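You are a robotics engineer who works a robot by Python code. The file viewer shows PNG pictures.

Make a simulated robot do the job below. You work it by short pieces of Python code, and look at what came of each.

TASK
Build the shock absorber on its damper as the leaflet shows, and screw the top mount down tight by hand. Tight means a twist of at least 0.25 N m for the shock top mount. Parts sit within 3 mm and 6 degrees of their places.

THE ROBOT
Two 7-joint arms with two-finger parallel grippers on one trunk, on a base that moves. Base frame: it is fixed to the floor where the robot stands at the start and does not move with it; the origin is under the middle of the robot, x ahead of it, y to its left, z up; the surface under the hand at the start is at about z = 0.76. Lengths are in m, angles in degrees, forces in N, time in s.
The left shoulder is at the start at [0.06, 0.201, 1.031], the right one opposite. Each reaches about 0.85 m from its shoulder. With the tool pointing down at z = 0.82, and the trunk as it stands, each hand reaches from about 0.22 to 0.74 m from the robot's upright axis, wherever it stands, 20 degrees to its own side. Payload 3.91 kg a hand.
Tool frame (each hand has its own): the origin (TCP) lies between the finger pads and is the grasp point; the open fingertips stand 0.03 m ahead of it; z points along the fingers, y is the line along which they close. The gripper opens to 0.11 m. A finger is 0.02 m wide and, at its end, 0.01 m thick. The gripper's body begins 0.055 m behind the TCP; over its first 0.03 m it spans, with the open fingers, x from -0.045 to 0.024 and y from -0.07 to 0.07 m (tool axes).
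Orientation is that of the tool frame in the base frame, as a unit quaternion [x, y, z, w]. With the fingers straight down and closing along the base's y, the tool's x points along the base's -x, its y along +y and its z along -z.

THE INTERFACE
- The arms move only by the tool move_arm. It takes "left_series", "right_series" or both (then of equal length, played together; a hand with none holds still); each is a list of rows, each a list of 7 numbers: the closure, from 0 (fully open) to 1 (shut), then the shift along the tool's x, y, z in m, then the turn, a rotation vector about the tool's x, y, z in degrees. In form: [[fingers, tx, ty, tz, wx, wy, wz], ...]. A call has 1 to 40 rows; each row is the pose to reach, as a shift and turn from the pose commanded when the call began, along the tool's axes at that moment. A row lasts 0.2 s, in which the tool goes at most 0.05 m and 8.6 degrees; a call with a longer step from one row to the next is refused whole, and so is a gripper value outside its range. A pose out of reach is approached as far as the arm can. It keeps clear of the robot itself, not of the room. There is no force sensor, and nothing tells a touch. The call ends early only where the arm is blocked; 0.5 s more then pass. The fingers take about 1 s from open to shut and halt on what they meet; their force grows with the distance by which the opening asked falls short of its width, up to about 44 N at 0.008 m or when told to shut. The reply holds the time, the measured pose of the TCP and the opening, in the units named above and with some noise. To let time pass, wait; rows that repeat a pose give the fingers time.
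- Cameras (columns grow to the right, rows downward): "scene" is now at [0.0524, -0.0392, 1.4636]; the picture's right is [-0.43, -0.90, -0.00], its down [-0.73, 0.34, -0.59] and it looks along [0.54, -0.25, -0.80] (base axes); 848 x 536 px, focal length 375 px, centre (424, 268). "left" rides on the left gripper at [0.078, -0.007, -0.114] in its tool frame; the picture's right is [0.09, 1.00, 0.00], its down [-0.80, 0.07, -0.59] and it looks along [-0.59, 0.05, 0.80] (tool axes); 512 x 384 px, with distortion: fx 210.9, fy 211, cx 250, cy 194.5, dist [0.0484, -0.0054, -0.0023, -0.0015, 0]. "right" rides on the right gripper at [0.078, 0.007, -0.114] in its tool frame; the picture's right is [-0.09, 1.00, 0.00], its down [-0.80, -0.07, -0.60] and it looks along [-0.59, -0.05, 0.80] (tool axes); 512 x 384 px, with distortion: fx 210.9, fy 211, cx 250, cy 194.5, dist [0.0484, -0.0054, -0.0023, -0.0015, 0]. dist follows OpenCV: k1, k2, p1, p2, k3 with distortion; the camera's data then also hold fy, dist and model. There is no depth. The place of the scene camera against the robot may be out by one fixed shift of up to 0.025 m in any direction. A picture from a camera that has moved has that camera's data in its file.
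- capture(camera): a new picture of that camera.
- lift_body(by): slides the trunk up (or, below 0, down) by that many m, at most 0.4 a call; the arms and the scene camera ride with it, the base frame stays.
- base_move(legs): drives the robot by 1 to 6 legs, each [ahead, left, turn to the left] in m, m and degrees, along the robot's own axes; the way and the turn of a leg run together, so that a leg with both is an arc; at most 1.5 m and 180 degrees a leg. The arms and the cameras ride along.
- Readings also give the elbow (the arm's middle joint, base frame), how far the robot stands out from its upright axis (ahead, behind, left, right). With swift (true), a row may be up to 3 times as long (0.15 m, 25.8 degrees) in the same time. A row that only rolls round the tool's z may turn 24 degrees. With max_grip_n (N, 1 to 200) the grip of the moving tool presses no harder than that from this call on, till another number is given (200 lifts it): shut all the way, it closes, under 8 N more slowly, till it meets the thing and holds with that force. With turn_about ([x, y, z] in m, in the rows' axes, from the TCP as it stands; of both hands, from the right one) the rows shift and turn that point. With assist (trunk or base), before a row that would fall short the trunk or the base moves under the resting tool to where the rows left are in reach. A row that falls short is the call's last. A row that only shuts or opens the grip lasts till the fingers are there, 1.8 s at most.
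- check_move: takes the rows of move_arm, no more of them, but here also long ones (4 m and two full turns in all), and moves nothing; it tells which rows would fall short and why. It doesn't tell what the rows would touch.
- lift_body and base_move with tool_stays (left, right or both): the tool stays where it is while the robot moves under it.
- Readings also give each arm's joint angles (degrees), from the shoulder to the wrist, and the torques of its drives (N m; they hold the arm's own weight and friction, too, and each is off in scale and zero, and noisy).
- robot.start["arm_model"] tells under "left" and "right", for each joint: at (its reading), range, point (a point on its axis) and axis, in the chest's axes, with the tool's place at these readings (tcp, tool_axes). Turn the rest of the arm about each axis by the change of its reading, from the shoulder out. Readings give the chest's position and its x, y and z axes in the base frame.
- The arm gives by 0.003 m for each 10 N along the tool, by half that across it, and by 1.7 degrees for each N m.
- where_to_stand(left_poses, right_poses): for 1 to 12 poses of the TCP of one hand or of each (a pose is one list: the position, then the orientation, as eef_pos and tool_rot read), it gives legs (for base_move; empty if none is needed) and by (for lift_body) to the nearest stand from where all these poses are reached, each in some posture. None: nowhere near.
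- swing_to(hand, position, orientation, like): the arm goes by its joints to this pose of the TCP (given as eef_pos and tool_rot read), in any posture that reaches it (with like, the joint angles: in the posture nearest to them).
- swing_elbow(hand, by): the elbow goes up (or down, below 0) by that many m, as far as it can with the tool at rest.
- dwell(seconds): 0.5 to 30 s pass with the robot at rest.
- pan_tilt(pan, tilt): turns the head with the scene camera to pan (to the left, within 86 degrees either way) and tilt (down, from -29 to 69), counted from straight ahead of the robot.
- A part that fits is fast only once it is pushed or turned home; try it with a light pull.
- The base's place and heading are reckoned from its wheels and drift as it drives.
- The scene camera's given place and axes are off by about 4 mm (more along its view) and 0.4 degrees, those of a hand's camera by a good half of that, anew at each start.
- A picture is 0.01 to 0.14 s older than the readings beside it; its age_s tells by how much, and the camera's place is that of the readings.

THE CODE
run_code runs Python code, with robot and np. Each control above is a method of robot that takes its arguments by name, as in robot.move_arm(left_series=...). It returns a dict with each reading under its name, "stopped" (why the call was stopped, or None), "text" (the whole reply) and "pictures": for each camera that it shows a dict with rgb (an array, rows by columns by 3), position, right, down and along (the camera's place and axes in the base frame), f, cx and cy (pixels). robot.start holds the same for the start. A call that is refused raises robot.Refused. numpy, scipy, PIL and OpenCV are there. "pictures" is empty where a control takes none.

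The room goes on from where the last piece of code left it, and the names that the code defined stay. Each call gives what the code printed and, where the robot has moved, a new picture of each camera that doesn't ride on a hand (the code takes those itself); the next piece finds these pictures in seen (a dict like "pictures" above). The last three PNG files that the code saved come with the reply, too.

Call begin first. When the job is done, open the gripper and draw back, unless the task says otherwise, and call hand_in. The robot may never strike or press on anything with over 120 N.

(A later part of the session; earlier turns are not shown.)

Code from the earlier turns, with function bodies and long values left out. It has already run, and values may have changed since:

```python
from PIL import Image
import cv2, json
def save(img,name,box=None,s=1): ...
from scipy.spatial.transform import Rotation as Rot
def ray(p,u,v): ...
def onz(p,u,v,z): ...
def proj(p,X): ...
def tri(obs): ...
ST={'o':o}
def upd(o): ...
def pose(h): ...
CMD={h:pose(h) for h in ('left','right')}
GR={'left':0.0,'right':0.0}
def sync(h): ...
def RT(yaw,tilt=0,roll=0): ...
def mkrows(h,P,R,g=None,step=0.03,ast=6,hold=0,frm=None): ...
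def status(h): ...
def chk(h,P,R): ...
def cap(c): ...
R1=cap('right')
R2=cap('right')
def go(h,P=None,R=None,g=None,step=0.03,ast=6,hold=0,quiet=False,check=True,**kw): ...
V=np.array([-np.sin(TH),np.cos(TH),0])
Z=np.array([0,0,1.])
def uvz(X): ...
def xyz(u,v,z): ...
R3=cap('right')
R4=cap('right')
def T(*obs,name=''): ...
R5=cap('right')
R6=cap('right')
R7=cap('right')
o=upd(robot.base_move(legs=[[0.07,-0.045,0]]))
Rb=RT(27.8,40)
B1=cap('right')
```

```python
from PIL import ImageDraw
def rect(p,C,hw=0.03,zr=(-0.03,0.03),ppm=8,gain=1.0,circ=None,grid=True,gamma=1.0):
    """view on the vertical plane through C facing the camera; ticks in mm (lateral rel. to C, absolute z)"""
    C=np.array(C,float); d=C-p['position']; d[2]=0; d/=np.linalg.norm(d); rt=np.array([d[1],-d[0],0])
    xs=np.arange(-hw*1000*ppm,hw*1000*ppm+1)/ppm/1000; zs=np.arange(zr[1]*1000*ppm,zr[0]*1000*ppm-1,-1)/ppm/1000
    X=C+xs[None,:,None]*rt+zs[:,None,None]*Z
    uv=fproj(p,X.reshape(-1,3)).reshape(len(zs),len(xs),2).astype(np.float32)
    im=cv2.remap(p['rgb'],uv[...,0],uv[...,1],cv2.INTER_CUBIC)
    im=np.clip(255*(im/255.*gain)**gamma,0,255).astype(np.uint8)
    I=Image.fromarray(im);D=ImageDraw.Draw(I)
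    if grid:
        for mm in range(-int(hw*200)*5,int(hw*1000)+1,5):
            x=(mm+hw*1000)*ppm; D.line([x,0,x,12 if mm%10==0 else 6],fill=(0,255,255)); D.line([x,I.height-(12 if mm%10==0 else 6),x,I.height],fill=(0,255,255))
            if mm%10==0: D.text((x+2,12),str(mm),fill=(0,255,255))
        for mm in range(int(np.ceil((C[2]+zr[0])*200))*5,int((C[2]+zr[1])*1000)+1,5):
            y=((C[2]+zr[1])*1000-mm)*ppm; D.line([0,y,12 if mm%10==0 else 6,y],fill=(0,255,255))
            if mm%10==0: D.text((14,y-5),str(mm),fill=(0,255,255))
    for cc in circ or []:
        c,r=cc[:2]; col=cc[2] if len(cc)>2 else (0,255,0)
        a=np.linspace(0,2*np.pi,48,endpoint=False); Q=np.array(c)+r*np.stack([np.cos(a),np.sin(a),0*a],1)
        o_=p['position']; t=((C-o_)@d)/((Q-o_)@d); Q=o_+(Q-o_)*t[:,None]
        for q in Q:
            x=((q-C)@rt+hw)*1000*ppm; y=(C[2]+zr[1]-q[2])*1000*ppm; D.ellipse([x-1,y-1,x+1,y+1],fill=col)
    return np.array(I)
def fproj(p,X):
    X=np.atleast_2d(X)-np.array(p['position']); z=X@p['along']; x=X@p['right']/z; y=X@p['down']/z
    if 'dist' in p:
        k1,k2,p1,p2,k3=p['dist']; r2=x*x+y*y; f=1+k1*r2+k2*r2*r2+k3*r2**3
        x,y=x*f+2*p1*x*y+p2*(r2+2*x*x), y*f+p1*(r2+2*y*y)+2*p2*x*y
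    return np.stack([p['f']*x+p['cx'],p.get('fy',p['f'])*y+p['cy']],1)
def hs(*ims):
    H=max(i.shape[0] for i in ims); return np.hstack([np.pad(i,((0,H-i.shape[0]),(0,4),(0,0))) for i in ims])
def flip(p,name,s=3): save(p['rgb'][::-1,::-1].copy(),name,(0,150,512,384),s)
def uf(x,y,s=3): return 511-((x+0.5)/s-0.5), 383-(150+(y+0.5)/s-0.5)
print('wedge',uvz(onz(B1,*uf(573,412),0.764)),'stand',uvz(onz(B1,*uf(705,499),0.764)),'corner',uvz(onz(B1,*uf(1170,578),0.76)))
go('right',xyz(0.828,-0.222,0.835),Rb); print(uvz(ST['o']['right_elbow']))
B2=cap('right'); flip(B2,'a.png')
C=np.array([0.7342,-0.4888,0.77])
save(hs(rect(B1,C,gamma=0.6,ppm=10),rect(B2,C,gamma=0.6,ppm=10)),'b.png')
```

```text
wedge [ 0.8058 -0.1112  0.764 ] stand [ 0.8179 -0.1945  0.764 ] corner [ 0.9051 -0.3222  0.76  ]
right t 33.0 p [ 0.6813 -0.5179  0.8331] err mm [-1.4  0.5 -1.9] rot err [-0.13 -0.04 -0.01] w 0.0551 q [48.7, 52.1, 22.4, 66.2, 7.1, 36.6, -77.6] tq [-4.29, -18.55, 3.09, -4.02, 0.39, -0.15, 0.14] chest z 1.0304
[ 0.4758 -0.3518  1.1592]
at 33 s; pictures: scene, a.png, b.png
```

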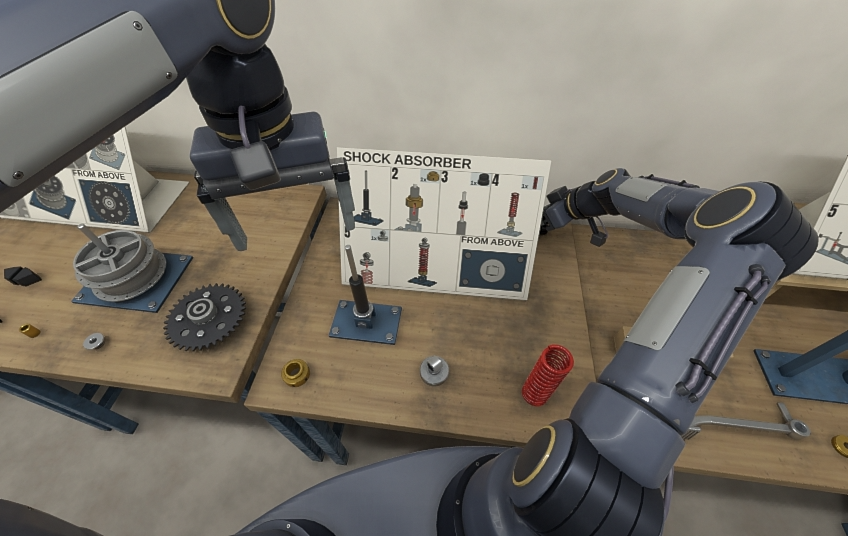

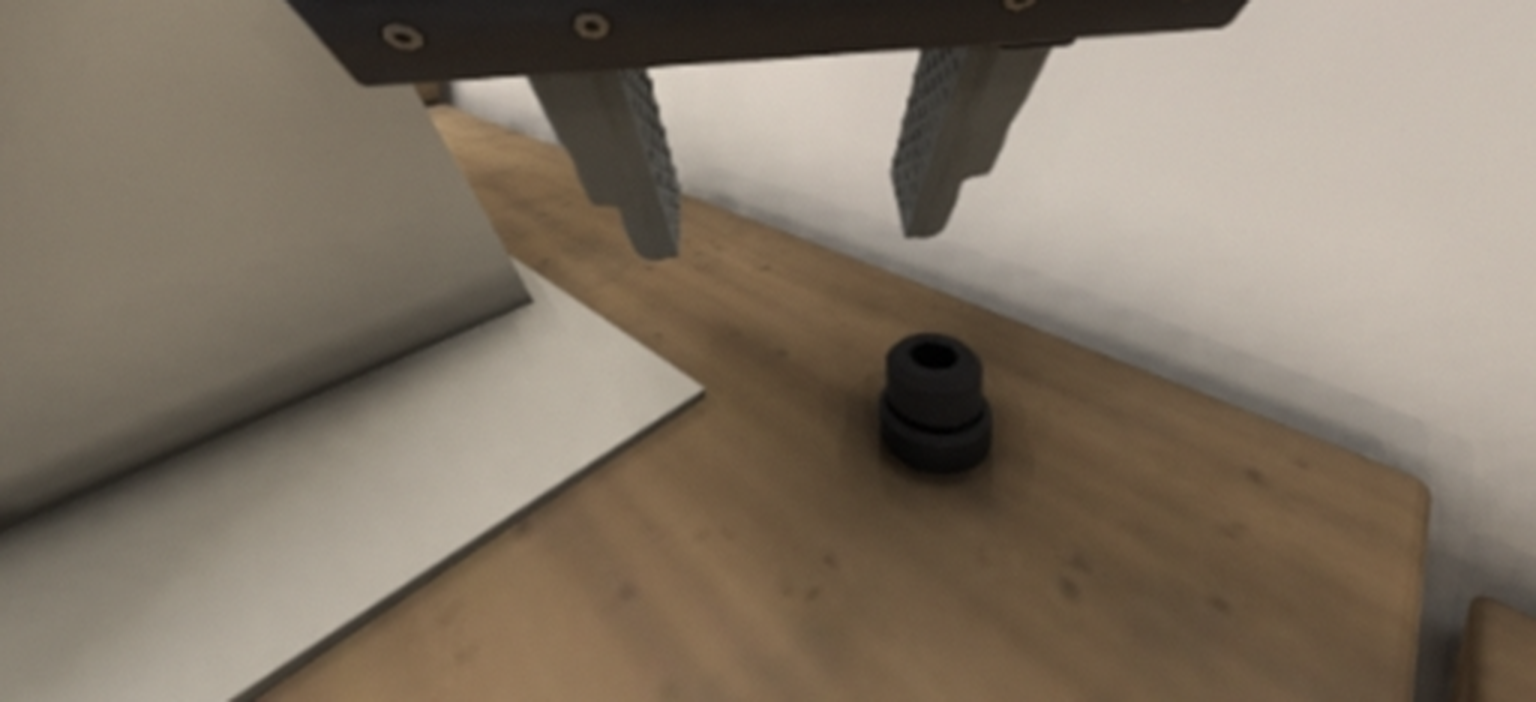

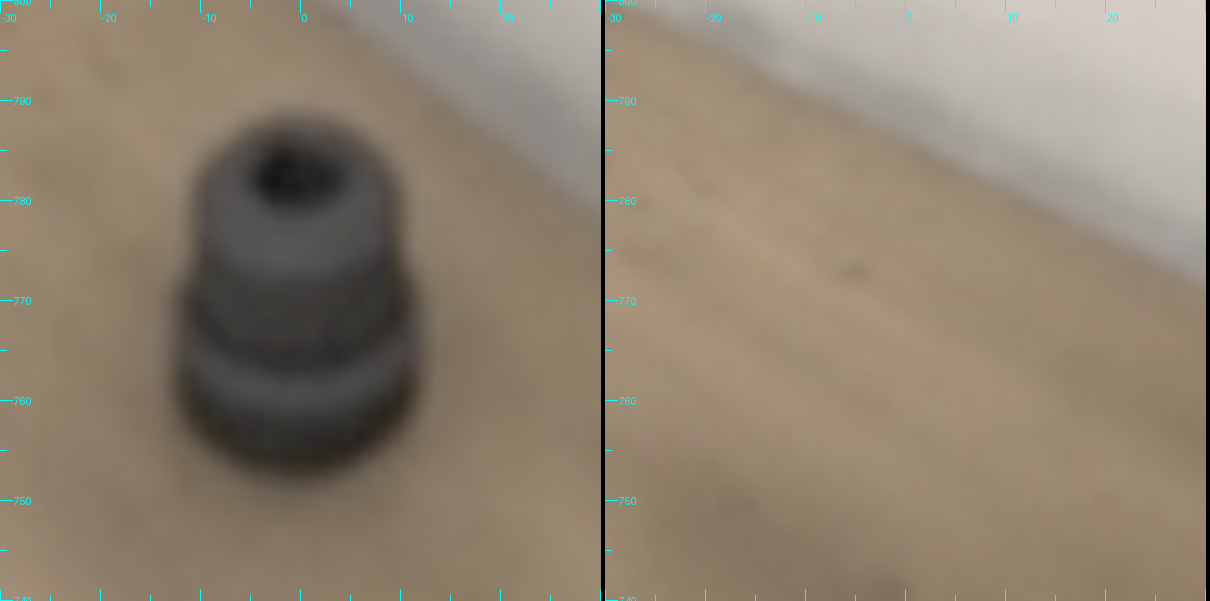

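```python
print('wedge',uvz(onz(B2,*uf(532,300),0.764)),'stand',uvz(onz(B2,*uf(705,393),0.764)),'corner',uvz(onz(B2,*uf(1428,485),0.76)))
print('bump top',uvz(onz(B2,*uf(934,356),0.7825)), 'B1',uvz(onz(B1,*uf(760,373),0.7825)))
print({k:v for k,v in B2.items() if k!='rgb'})
B3=cap('right'); flip(B3,'a.png')
print(proj(B2,C),fproj(B2,C),uf(935,410))
```

```text
wedge [ 0.8054 -0.1137  0.764 ] stand [ 0.8157 -0.1973  0.764 ] corner [ 0.9031 -0.3231  0.76  ]
bump top [ 0.8445 -0.2472  0.7825] B1 [ 0.8642 -0.1752  0.7825]
{'position': array([ 0.56  , -0.5731,  0.8708]), 'right': array([-0.4038,  0.9131,  0.0558]), 'down': array([0.2375, 0.0458, 0.9703]), 'along': array([ 0.8835,  0.4049, -0.2354]), 'f': 210.9, 'cx': 250.0, 'cy': 194.5, 'fy': 211.0, 'dist': array([ 0.0484, -0.0054, -0.0023, -0.0015,  0.    ]), 'model': 'radial', 'age_s': 0.108, 'tp': array([ 0.6813, -0.5179,  0.8331]), 'tR': Rotation.from_matrix(array([[-0.6773, -0.4662,  0.5692],
                            [-0.3586,  0.8847,  0.2979],
                            [-0.6424, -0.0023, -0.7663]])), 'hand': 'right'}
[[250.9882 141.8734]] [[250.9882 141.8734]] (199.66666666666669, 96.66666666666663)
at 33 s; pictures: a.png
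```

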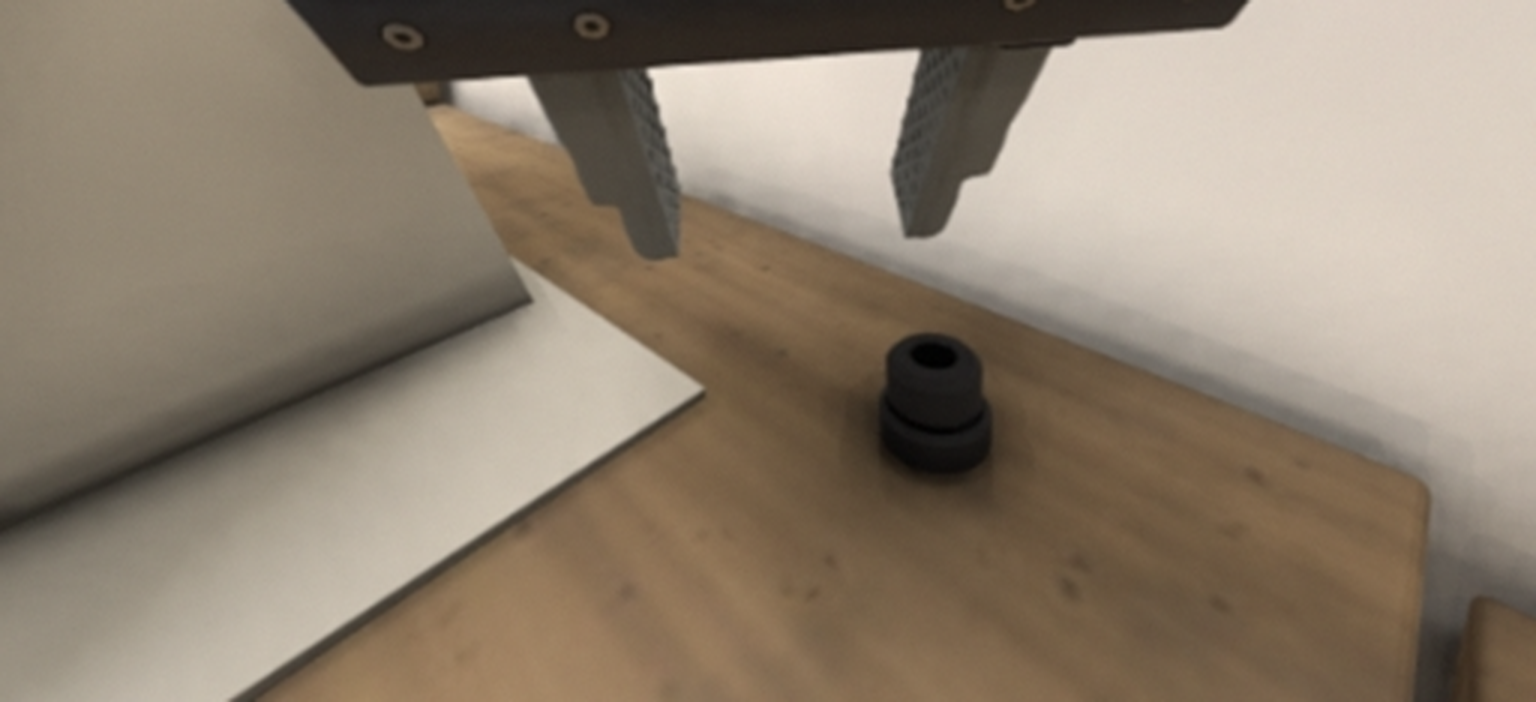

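```python
go('right',xyz(0.80,-0.31,0.87),RT(15,40))
B4=cap('right'); flip(B4,'a.png')
C=onz(B2,*uf(934,356),0.7825); C[2]=0.77
save(hs(rect(B3,C,gamma=0.6,ppm=10),rect(B4,C,gamma=0.6,ppm=10)),'b.png')
```

```text
right t 34.3 p [ 0.6224 -0.5886  0.8697] err mm [-1.2  0.7 -0.3] rot err [0.16 0.01 0.35] w 0.0551 q [57.5, 42.8, 22.7, 73.5, 11.4, 33.5, -74.8] tq [-3.57, -17.05, 2.66, -4.8, 0.27, -0.1, 0.14] chest z 1.0304
at 34 s; pictures: scene, a.png, b.png
```

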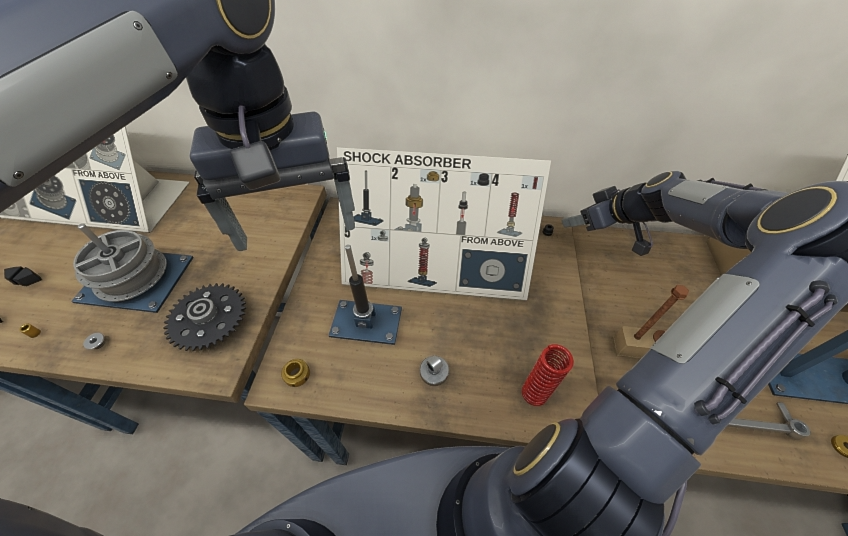

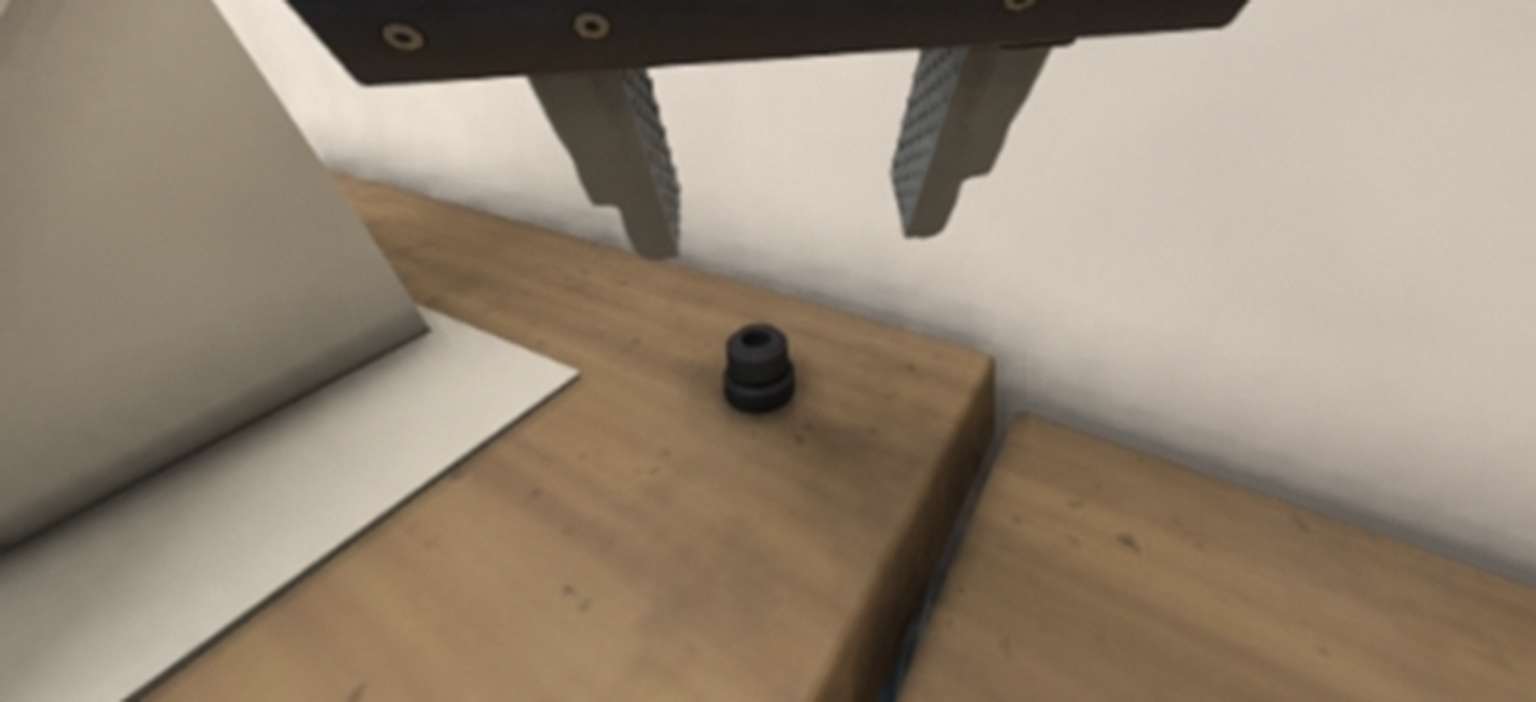

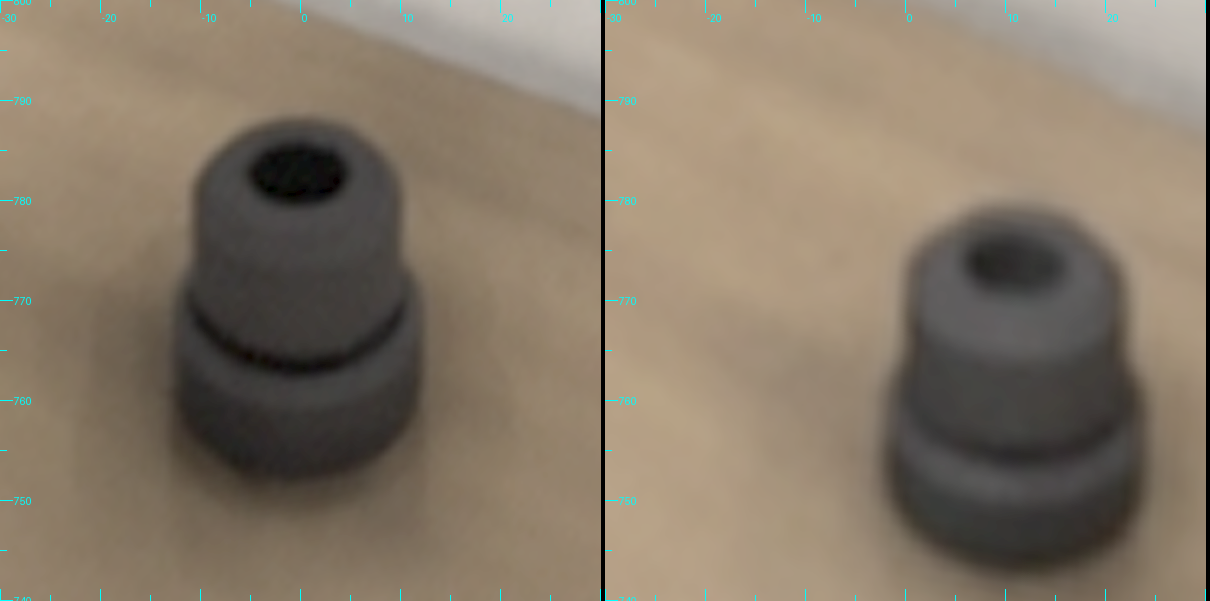

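```python
def bumpcen(p,guess):
    uv=fproj(p,guess)[0]; g=p['rgb'].astype(float).max(2); u0,v0=int(uv[0]),int(uv[1])
    m=np.zeros(g.shape,bool); m[max(0,v0-40):v0+40,u0-40:u0+40]=True; m&=g<55
    n,lab,st,ce=cv2.connectedComponentsWithStats(m.astype(np.uint8)); k=1+np.argmax(st[1:,4])
    return onz(p,*ce[k],0.7705),st[k,4]
print(uvz(bumpcen(B3,C)[0])); C=bumpcen(B4,C)[0]; print(uvz(C))
for i in range(3):
    upd(robot.dwell(seconds=0.5)); B5=cap('right'); C,a=bumpcen(B5,C); print(ST['o']['time_s'],uvz(C),a)
flip(B5,'a.png')
```

```text
[ 0.8414 -0.2487  0.7705]
[ 0.8397 -0.2652  0.7705]
34.8 [ 0.8398 -0.265   0.7705] 564
35.3 [ 0.84   -0.2648  0.7705] 578
35.8 [ 0.8399 -0.265   0.7705] 561
at 36 s; pictures: scene, a.png
```

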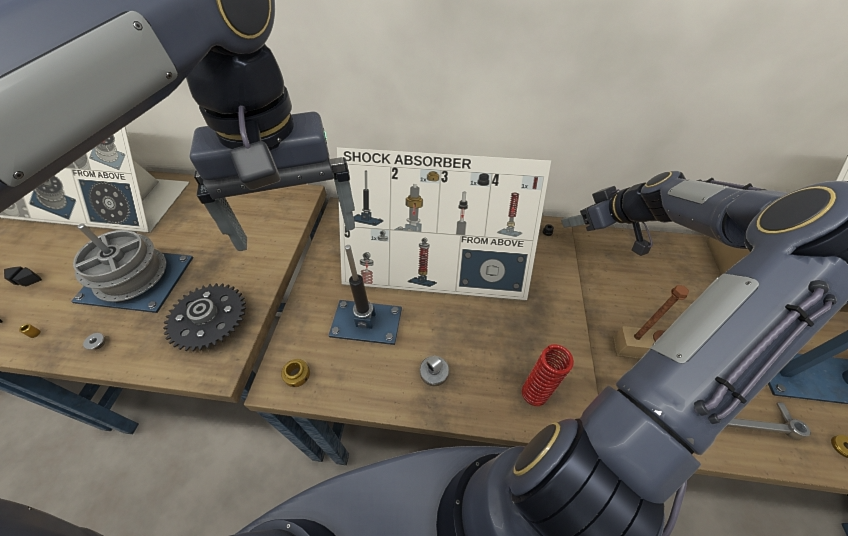

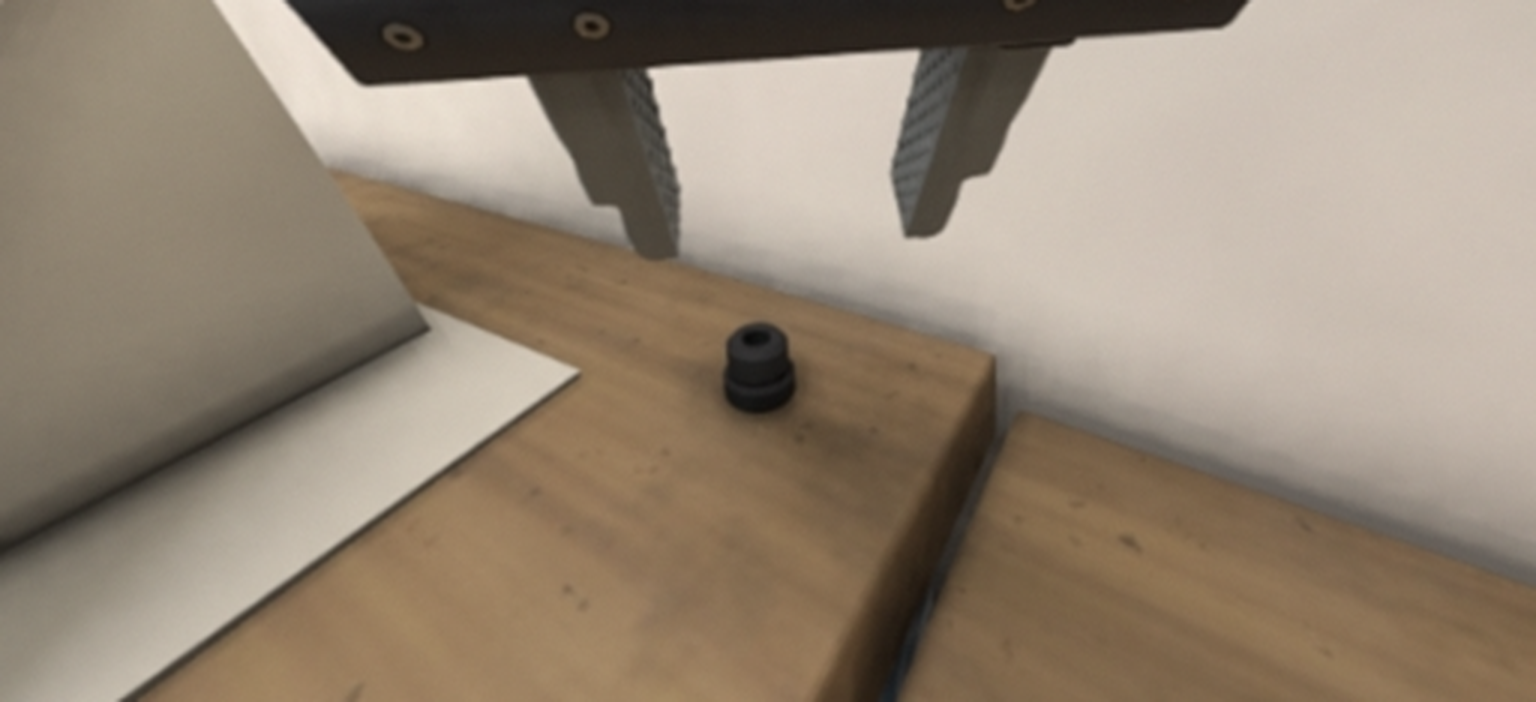

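```python
Rb=RT(15,40)
TIP=np.array([0.01,0,0.03])
def tipto(X,R,t=TIP): return np.array(X)-R.apply(t)
C[2]=0.76
go('right',tipto(C+[0,0,0.035],Rb),Rb,step=0.02,hold=2)
B6=cap('right')
def toolpts(p,pts): return p['tp']+p['tR'].apply(pts)
def overlay(p,pts,box,s,name=None,gamma=0.7,flipit=True):
    im=np.clip(255*(p['rgb']/255.)**gamma,0,255).astype(np.uint8)
    I=Image.fromarray(im).crop(box); I=I.resize((I.width*s,I.height*s),Image.BICUBIC); D=ImageDraw.Draw(I)
    if len(pts):
      for u,v in fproj(p,pts):
        x=(u-box[0]+0.5)*s-0.5;y=(v-box[1]+0.5)*s-0.5; D.ellipse([x-1.5,y-1.5,x+1.5,y+1.5],fill=(0,255,0))
    a=np.array(I)
    if flipit: a=a[::-1,::-1].copy()
    if name: save(a,name)
    return a
def padpts(w): 
    return np.array([[x,sy*w/2,z] for sy in(-1,1) for x in(-0.01,0.01) for z in np.arange(-0.03,0.0301,0.005)])
def circle(c,r,n=36):
    a=np.linspace(0,2*np.pi,n,endpoint=False); return np.array(c)+r*np.stack([np.cos(a),np.sin(a),0*a],1)
overlay(B6,np.vstack([toolpts(B6,padpts(0.0551)),circle(C,0.012),circle(C+[0,0,0.0225],0.005)]),(180,80,330,220),8,'a.png')
```

```text
right t 37.0 p [ 0.6668 -0.5663  0.8249] err mm [ 0.5 -0.6  0.5] rot err [0.04 0.14 0.3 ] w 0.0551 q [51.5, 50.9, 20.2, 67.8, 9.7, 29.8, -72.2] tq [-3.57, -18.56, 3.21, -4.25, 0.37, -0.27, 0.06] chest z 1.0304
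at 37 s; pictures: scene, a.png
```

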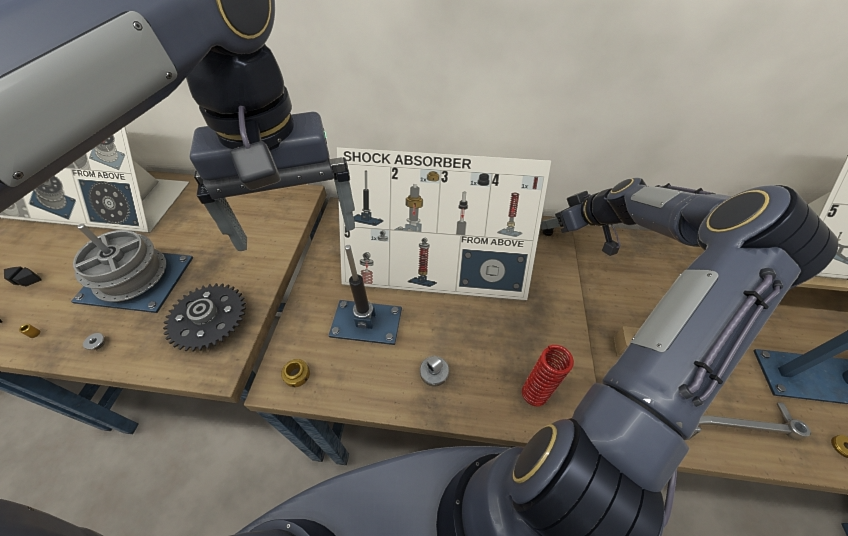

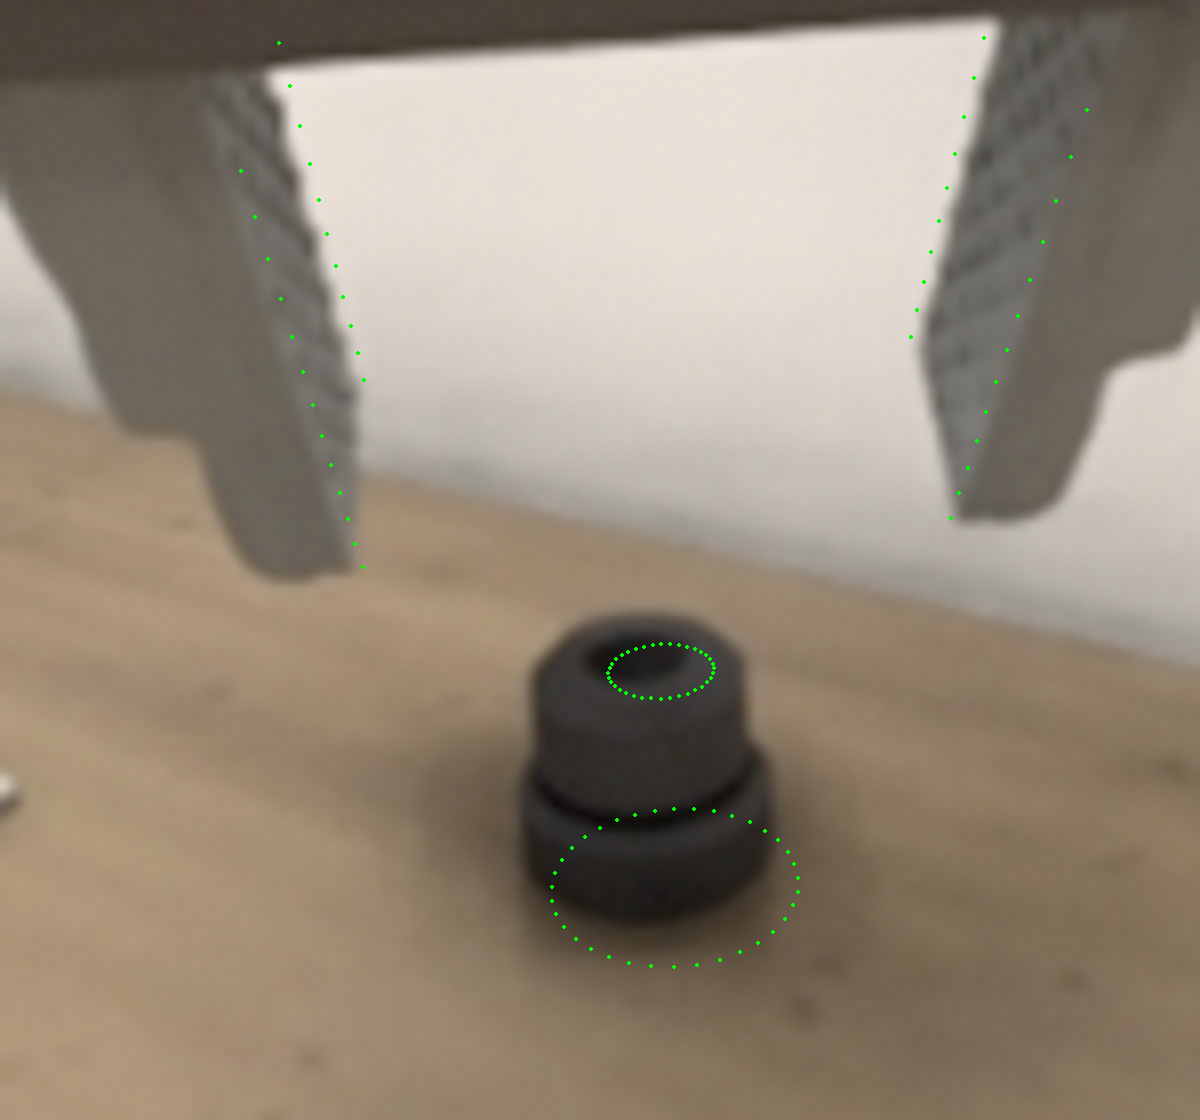

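```python
R_=RT(-5,35); go('right',tipto(C+[0,0,0.045],R_)-0.015*V,R_,step=0.02,hold=2); B7=cap('right')
R_=RT(30,20); go('right',tipto(C+[0,0,0.06],R_)-0.015*V,R_,step=0.02,hold=2); B8=cap('right')
def rectz(p,C,hw=0.03,ppm=8,gamma=1.0,circ=None):
    """top view on the horizontal plane through C; up=+x, left=+y; ticks mm rel. to C"""
    C=np.array(C,float); xs=np.arange(-hw*1000*ppm,hw*1000*ppm+1)/ppm/1000
    X=C+xs[None,:,None]*np.array([0,-1.,0])+xs[:,None,None]*np.array([-1.,0,0])
    uv=fproj(p,X.reshape(-1,3)).reshape(len(xs),len(xs),2).astype(np.float32)
    im=cv2.remap(p['rgb'],uv[...,0],uv[...,1],cv2.INTER_CUBIC); im=np.clip(255*(im/255.)**gamma,0,255).astype(np.uint8)
    I=Image.fromarray(im);D=ImageDraw.Draw(I); c=hw*1000*ppm
    D.line([c-5,c,c+5,c],fill=(0,255,255));D.line([c,c-5,c,c+5],fill=(0,255,255))
    for r in circ or []:
        for a in np.linspace(0,2*np.pi,40,endpoint=False):
            x=c+r*1000*ppm*np.cos(a);y=c+r*1000*ppm*np.sin(a);D.ellipse([x-1,y-1,x+1,y+1],fill=(0,255,0))
    return np.array(I)
def holecen(p,guess,r=0.009,frac=0.6):
    im=rectz(p,guess,hw=0.015,ppm=8).astype(float)[...,0]
    return im
save(hs(*[rect(b,C+[0,0,0.012],hw=0.02,zr=(-0.025,0.025),gamma=0.55,ppm=9) for b in (B5,B6,B7,B8)]),'a.png')
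```

```text
right t 38.4 p [ 0.6629 -0.5755  0.8366] err mm [0.  0.3 1.3] rot err [0.25 0.15 0.03] w 0.0551 q [37.7, 45.6, 1.5, 73.2, 10.3, 20.7, -46.6] tq [-4.3, -17.11, 1.17, -5.35, 0.07, -0.31, 0.05] chest z 1.0304
right t 40.5 p [ 0.6719 -0.5777  0.8523] err mm [ 0.8 -0.7  0.7] rot err [ 0.02  0.11 -0.22] w 0.0551 q [36.8, 55.0, 3.9, 45.1, -1.2, 60.1, -67.4] tq [-4.82, -19.68, 1.2, -5.67, 0.29, -0.21, 0.15] chest z 1.0304
at 41 s; pictures: scene, a.png
```

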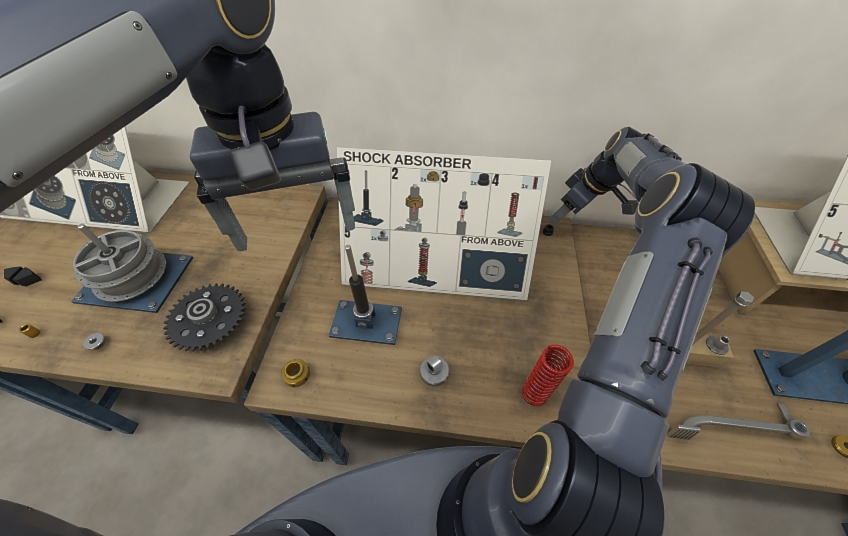

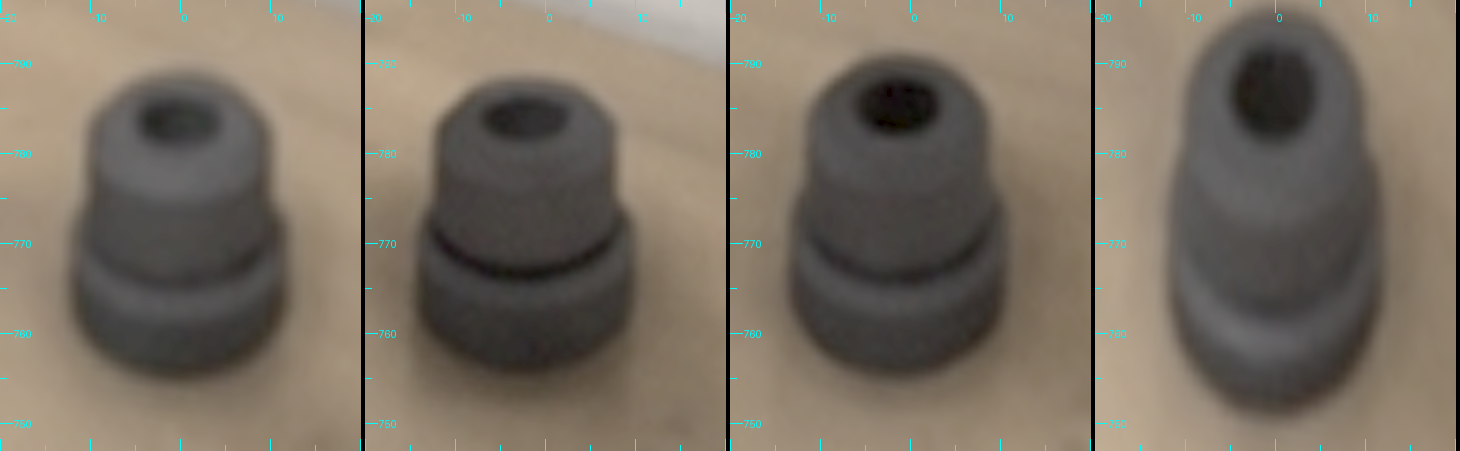

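```python
def rpt(p,C,lat,z):
    C=np.array(C,float); d=C-p['position']; d[2]=0; d/=np.linalg.norm(d); rt=np.array([d[1],-d[0],0])
    X=C+rt*lat/1000; X[2]=z/1000; return (p,*fproj(p,X)[0])
X,e=tri([rpt(B5,C,-0.2,783.5),rpt(B6,C,-2.3,784.0),rpt(B7,C,-1.4,785.2),rpt(B8,C,-0.2,786.7)]); print(X,X-C,np.array(e)*1000)
Cb=X.copy(); Cb[2]=0.76
Rb=RT(15,40)
go('right',tipto(Cb+[0,0,0.035],Rb),Rb,step=0.02)
go('right',tipto(Cb+[0,0,0.008],Rb),Rb,step=0.008,hold=2)
B9=cap('right')
overlay(B9,np.vstack([toolpts(B9,padpts(0.0551)),circle(Cb,0.012),circle(X,0.005)]),(180,110,330,220),8,'a.png')
```

```text
[ 0.6804 -0.5608  0.7823] [0.0029 0.0018 0.0223] [1.0948 1.172  0.8407 0.2769]
right t 42.0 p [ 0.67   -0.5643  0.8244] err mm [ 0.8 -0.5 -0. ] rot err [-0.18 -0.   -0.39] w 0.0551 q [49.5, 50.6, 17.4, 68.0, 13.1, 28.9, -73.6] tq [-4.64, -18.56, 2.67, -4.76, 0.24, -0.07, 0.11] chest z 1.0304
right t 43.2 p [ 0.6706 -0.5643  0.7977] err mm [ 1.4 -0.5  0.3] rot err [-0.22 -0.01 -0.28] w 0.0551 q [50.4, 54.1, 18.2, 66.8, 12.9, 27.2, -75.4] tq [-4.22, -18.82, 2.88, -3.9, 0.3, -0.18, 0.11] chest z 1.0304
at 43 s; pictures: scene, a.png
```

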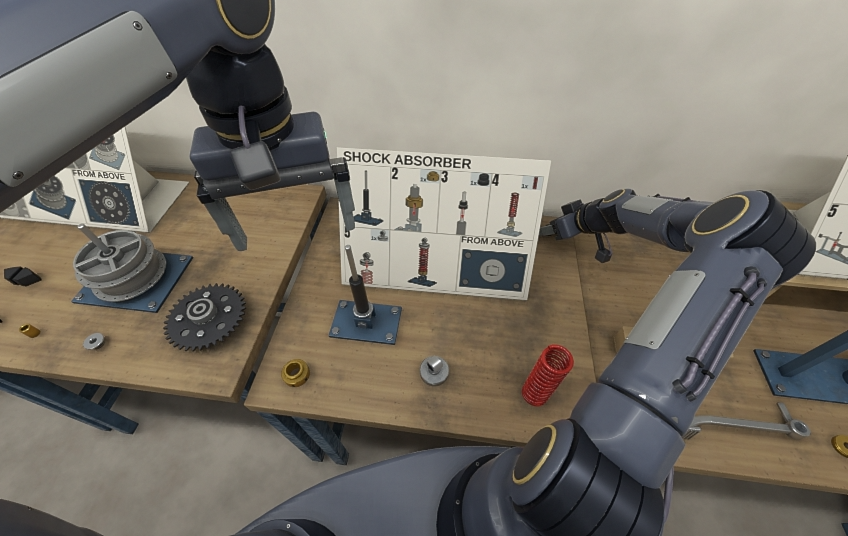

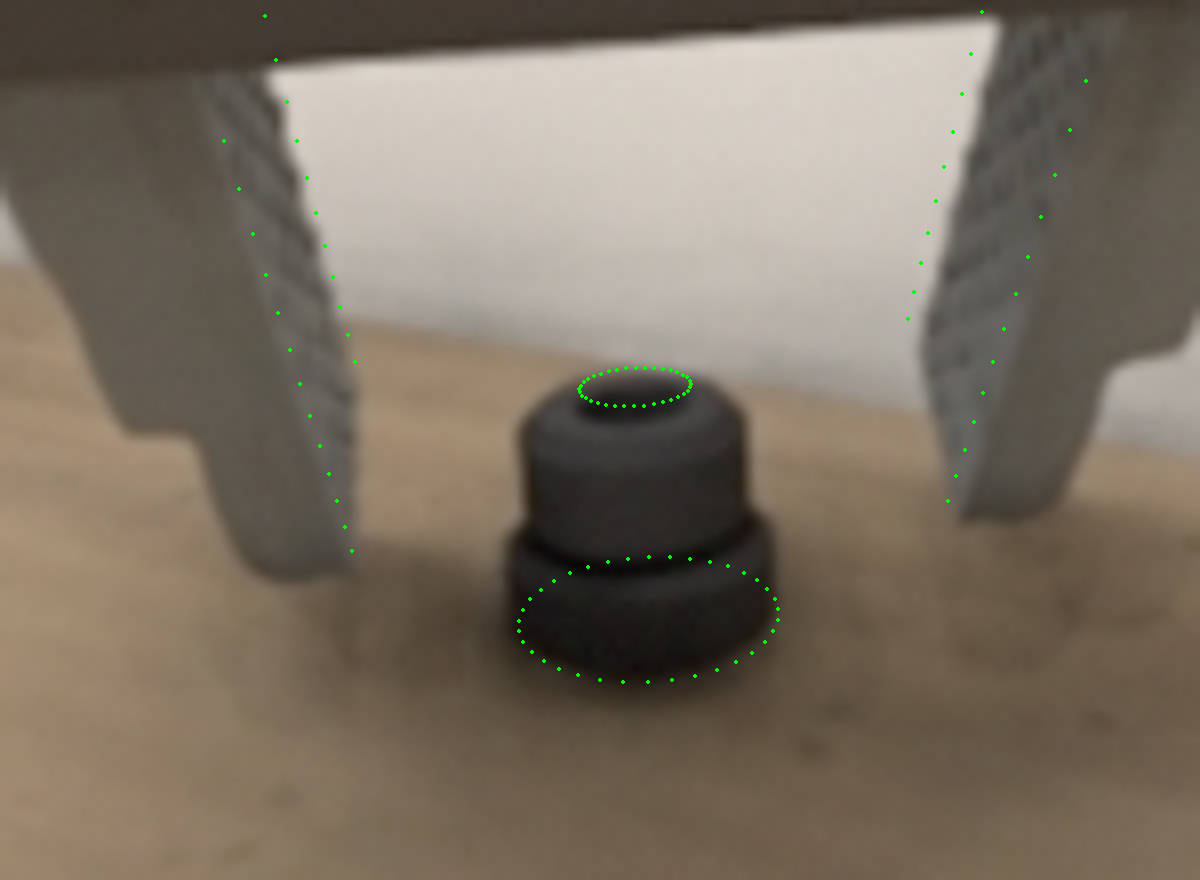

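```python
for i in range(4):
    upd(robot.dwell(seconds=0.5)); p,R=pose('right'); c=robot.capture(camera='right'); q=c['pictures']['right']
    print(p,R.as_quat(),q['position'],R.inv().apply(q['position']-p),R.inv().apply(q['along']),ST['o']['right_joint torques'])
print(c.keys())
for i in range(3):
    q=robot.capture(camera='right')['pictures']['right']; print(q['position'],q['along'])
print(B9['position'],B9['along'],B9['tp'])
```

```text
[ 0.6706 -0.5641  0.7979] [-0.121  0.932  0.042  0.339] [ 0.5404 -0.5902  0.8346] [ 0.078   0.0077 -0.1133] [-0.5915 -0.0534  0.8045] [-4.07, -18.95, 2.99, -4.33, 0.31, -0.14, 0.1]
[ 0.6706 -0.5641  0.798 ] [-0.121  0.932  0.042  0.339] [ 0.5404 -0.5902  0.8346] [ 0.0781  0.0077 -0.1132] [-0.5915 -0.0535  0.8044] [-3.96, -18.46, 2.89, -4.38, 0.3, -0.11, 0.12]
[ 0.6706 -0.5641  0.798 ] [-0.121  0.932  0.042  0.339] [ 0.5404 -0.5902  0.8346] [ 0.0781  0.0077 -0.1132] [-0.5915 -0.0535  0.8044] [-4.02, -18.45, 2.78, -4.27, 0.28, -0.11, 0.09]
[ 0.6706 -0.5641  0.798 ] [-0.121  0.932  0.042  0.339] [ 0.5404 -0.5902  0.8346] [ 0.0781  0.0077 -0.1132] [-0.5915 -0.0534  0.8045] [-3.96, -18.5, 2.85, -4.36, 0.32, -0.12, 0.11]
dict_keys(['stopped', 'text', 'taken', 'pictures'])
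[ 0.5404 -0.5902  0.8346] [ 0.952   0.1939 -0.2367]
[ 0.5404 -0.5902  0.8346] [ 0.952   0.1939 -0.2367]
[ 0.5404 -0.5902  0.8346] [ 0.952   0.1939 -0.2367]
[ 0.5403 -0.5904  0.8343] [ 0.9521  0.1935 -0.2367] [ 0.6706 -0.5643  0.7977]
at 45 s; pictures: scene
```

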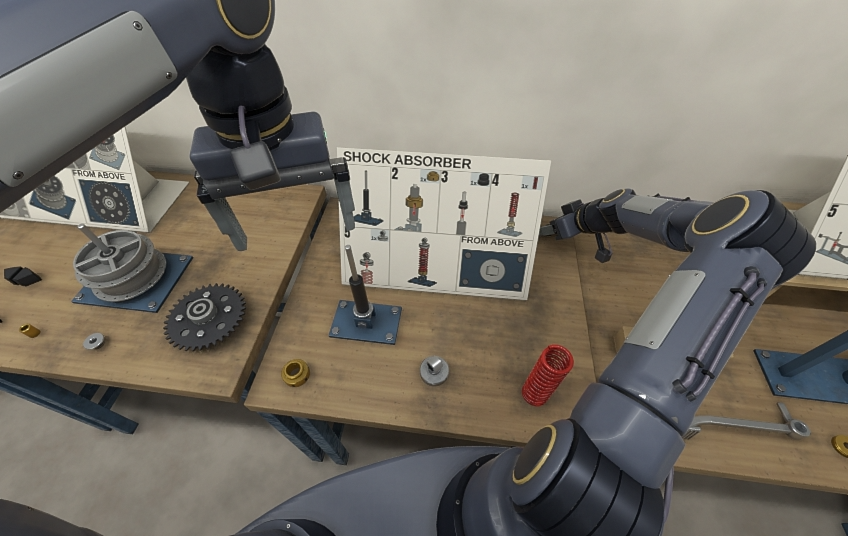

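```python
def camR(p): 
    M=np.stack([p['right'],p['down'],p['along']],1); return Rot.from_matrix(M)
allr=[R1,R2,R3,R4,R5,R6,R7,B1,B2,B4,B5,B6,B7,B8,B9]
cp=np.array([p['tR'].inv().apply(p['position']-p['tp']) for p in allr]); print(cp*1000, cp.mean(0), cp.std(0))
rr=Rot.concatenate([p['tR'].inv()*camR(p) for p in allr]); m=rr.mean(); print((m.inv()*rr).as_rotvec(degrees=True).std(0), m.as_matrix())
CAM={'right':(cp.mean(0),m)}
def ctool(p):
    cp_,m_=CAM[p['hand']]; R=camR(p)*m_.inv(); return p['position']-R.apply(cp_),R
for p in (B6,B7,B8,B9): print(ctool(p)[0],p['tp'])
print(CMD['right'][0])
```

```text
[[  77.8851    7.5394 -113.9331]
 [  75.7965    6.061  -113.2914]
 [  78.0246    5.9971 -113.5543]
 [  77.9876    7.2432 -113.7301]
 [  76.8514    6.9541 -113.0665]
 [  79.2542    6.315  -114.7033]
 [  77.0498    5.9493 -114.4222]
 [  76.4627    8.1335 -113.7111]
 [  77.7271    7.6272 -114.3781]
 [  78.2371    7.6506 -114.0336]
 [  78.2194    7.1717 -114.1339]
 [  78.0379    8.2309 -115.7423]
 [  76.5713    5.7127 -114.5214]
 [  77.9872    8.157  -112.8049]
 [  78.1776    7.7196 -113.2587]] [ 0.0776  0.0071 -0.114 ] [0.0009 0.0008 0.0007]
[0.0753 0.1    0.0709] [[-0.0882 -0.801  -0.5921]
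 [ 0.9961 -0.071  -0.0524]
 [-0.     -0.5944  0.8042]]
[ 0.6652 -0.5657  0.8262] [ 0.6668 -0.5663  0.8249]
[ 0.6633 -0.5768  0.8375] [ 0.6629 -0.5755  0.8366]
[ 0.6715 -0.5767  0.8512] [ 0.6719 -0.5777  0.8523]
[ 0.6705 -0.5639  0.7967] [ 0.6706 -0.5643  0.7977]
[ 0.6692 -0.5638  0.7974]
at 45 s; pictures: none, as the robot has not moved
```

```python
def hv(yaw): a=np.radians(yaw); return np.array([np.cos(a),np.sin(a),0]),np.array([-np.sin(a),np.cos(a),0])
def grip(h,g,n=None,rows=3):
    kw={'max_grip_n':n} if n else {}
    o=upd(robot.move_arm(**{h+'_series':[[g,0,0,0,0,0,0]]*rows},**kw)); GR[h]=g; status(h); return o
f,lft=hv(15)
go('right',tipto(Cb+[0,0,0.003]+0.0012*lft,Rb),Rb,step=0.004,hold=1)
grip('right',1,25)
B10=cap('right')
go('right',CMD['right'][0]+[0,0,0.04],step=0.01)
B11=cap('right')
save(hs(overlay(B10,[],(200,120,300,210),7),overlay(B11,[],(200,120,300,210),7)),'a.png')
```

```text
right t 45.9 p [ 0.6706 -0.5634  0.793 ] err mm [ 1.7 -0.7  0.6] rot err [-0.22 -0.01 -0.28] w 0.0551 q [50.5, 54.6, 18.3, 66.8, 12.9, 26.8, -75.7] tq [-3.72, -18.38, 2.99, -3.91, 0.31, -0.23, 0.07] chest z 1.0304
right t 48.3 p [ 0.6696 -0.5641  0.7934] err mm [ 0.7 -1.4  1. ] rot err [ 0.15 -0.1   0.09] w 0.0244 q [50.9, 54.8, 18.8, 66.6, 12.9, 27.2, -76.2] tq [-4.1, -17.74, 2.85, -3.72, 0.27, 0.04, 0.12] chest z 1.0304
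right t 49.6 p [ 0.6692 -0.5616  0.8338] err mm [0.3 1.1 1.4] rot err [ 0.05 -0.23  0.05] w 0.0244 q [49.6, 49.6, 17.8, 68.3, 12.7, 29.8, -73.2] tq [-4.06, -17.68, 2.61, -4.6, 0.31, -0.1, 0.16] chest z 1.0304
at 50 s; pictures: scene, a.png
```

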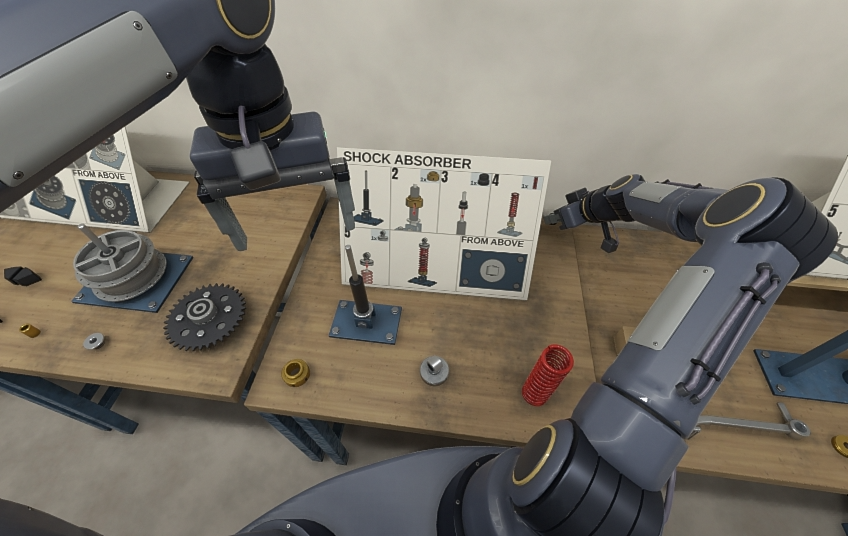

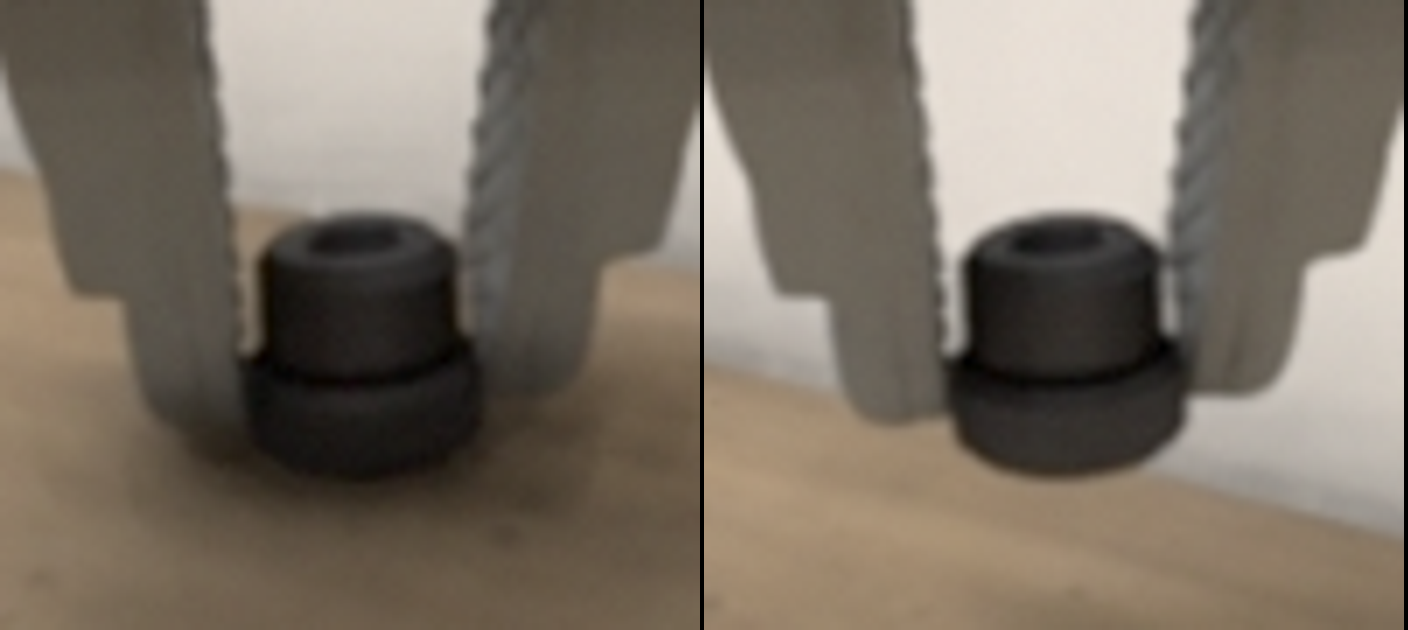

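```python
go('right',xyz(0.80,-0.31,0.92),Rb)
go('right',xyz(0.68,-0.28,1.08),RT(25,40))
go('right',xyz(0.56,-0.06,1.08),RT(35,40))
Rs=RT(-40,50)
go('left',[0.46,0.10,1.10],RT(-30,30))
go('left',[0.46,0.10,0.90],Rs)
L1=cap('left'); flip(L1,'a.png')
R8=cap('right'); flip(R8,'b.png')
```

```text
right t 50.8 p [ 0.6248 -0.589   0.9211] err mm [1.2 0.3 1.1] rot err [0.13 0.   0.1 ] w 0.0244 q [54.2, 37.2, 19.1, 72.6, 13.8, 38.6, -72.5] tq [-3.6, -17.44, 2.46, -5.42, 0.38, -0.16, 0.14] chest z 1.0304
right t 52.6 p [ 0.5263 -0.517   1.0793] err mm [ 2.5 -0.8 -0.7] rot err [-0.19  0.08 -0.23] w 0.0244 q [60.8, 8.9, 23.7, 86.9, 20.4, 57.1, -76.5] tq [-2.18, -11.78, 1.98, -6.21, 0.53, -0.04, 0.13] chest z 1.0311
right t 54.9 p [ 0.4965 -0.2703  1.0779] err mm [ 0.7 -3.2 -2.1] rot err [-0.19  0.37 -0.11] w 0.0244 q [45.2, -7.6, 37.2, 116.6, 20.0, 39.7, -59.5] tq [-1.15, -5.22, 0.88, -6.59, 0.48, -0.25, 0.08] chest z 1.0311
left t 57.3 p [0.4589 0.1022 1.102 ] err mm [-1.1  2.2  2. ] rot err [-0.06 -0.1   0.11] w 0.1099 q [-28.2, -7.1, -7.2, 116.2, -17.3, 49.0, -4.9] tq [-1.04, -1.91, 2.04, -6.1, -0.13, -0.47, 0.07] chest z 1.0298
left t 59.7 p [0.4586 0.1041 0.9   ] err mm [-1.4  4.1  0. ] rot err [ 0.21 -0.05  0.22] w 0.1099 q [-11.2, 23.0, -26.4, 142.2, 120.3, 35.3, -172.8] tq [-2.67, -7.21, 0.88, -1.21, 0.01, 1.07, 0.0] chest z 1.03
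at 60 s; pictures: scene, a.png, b.png
```

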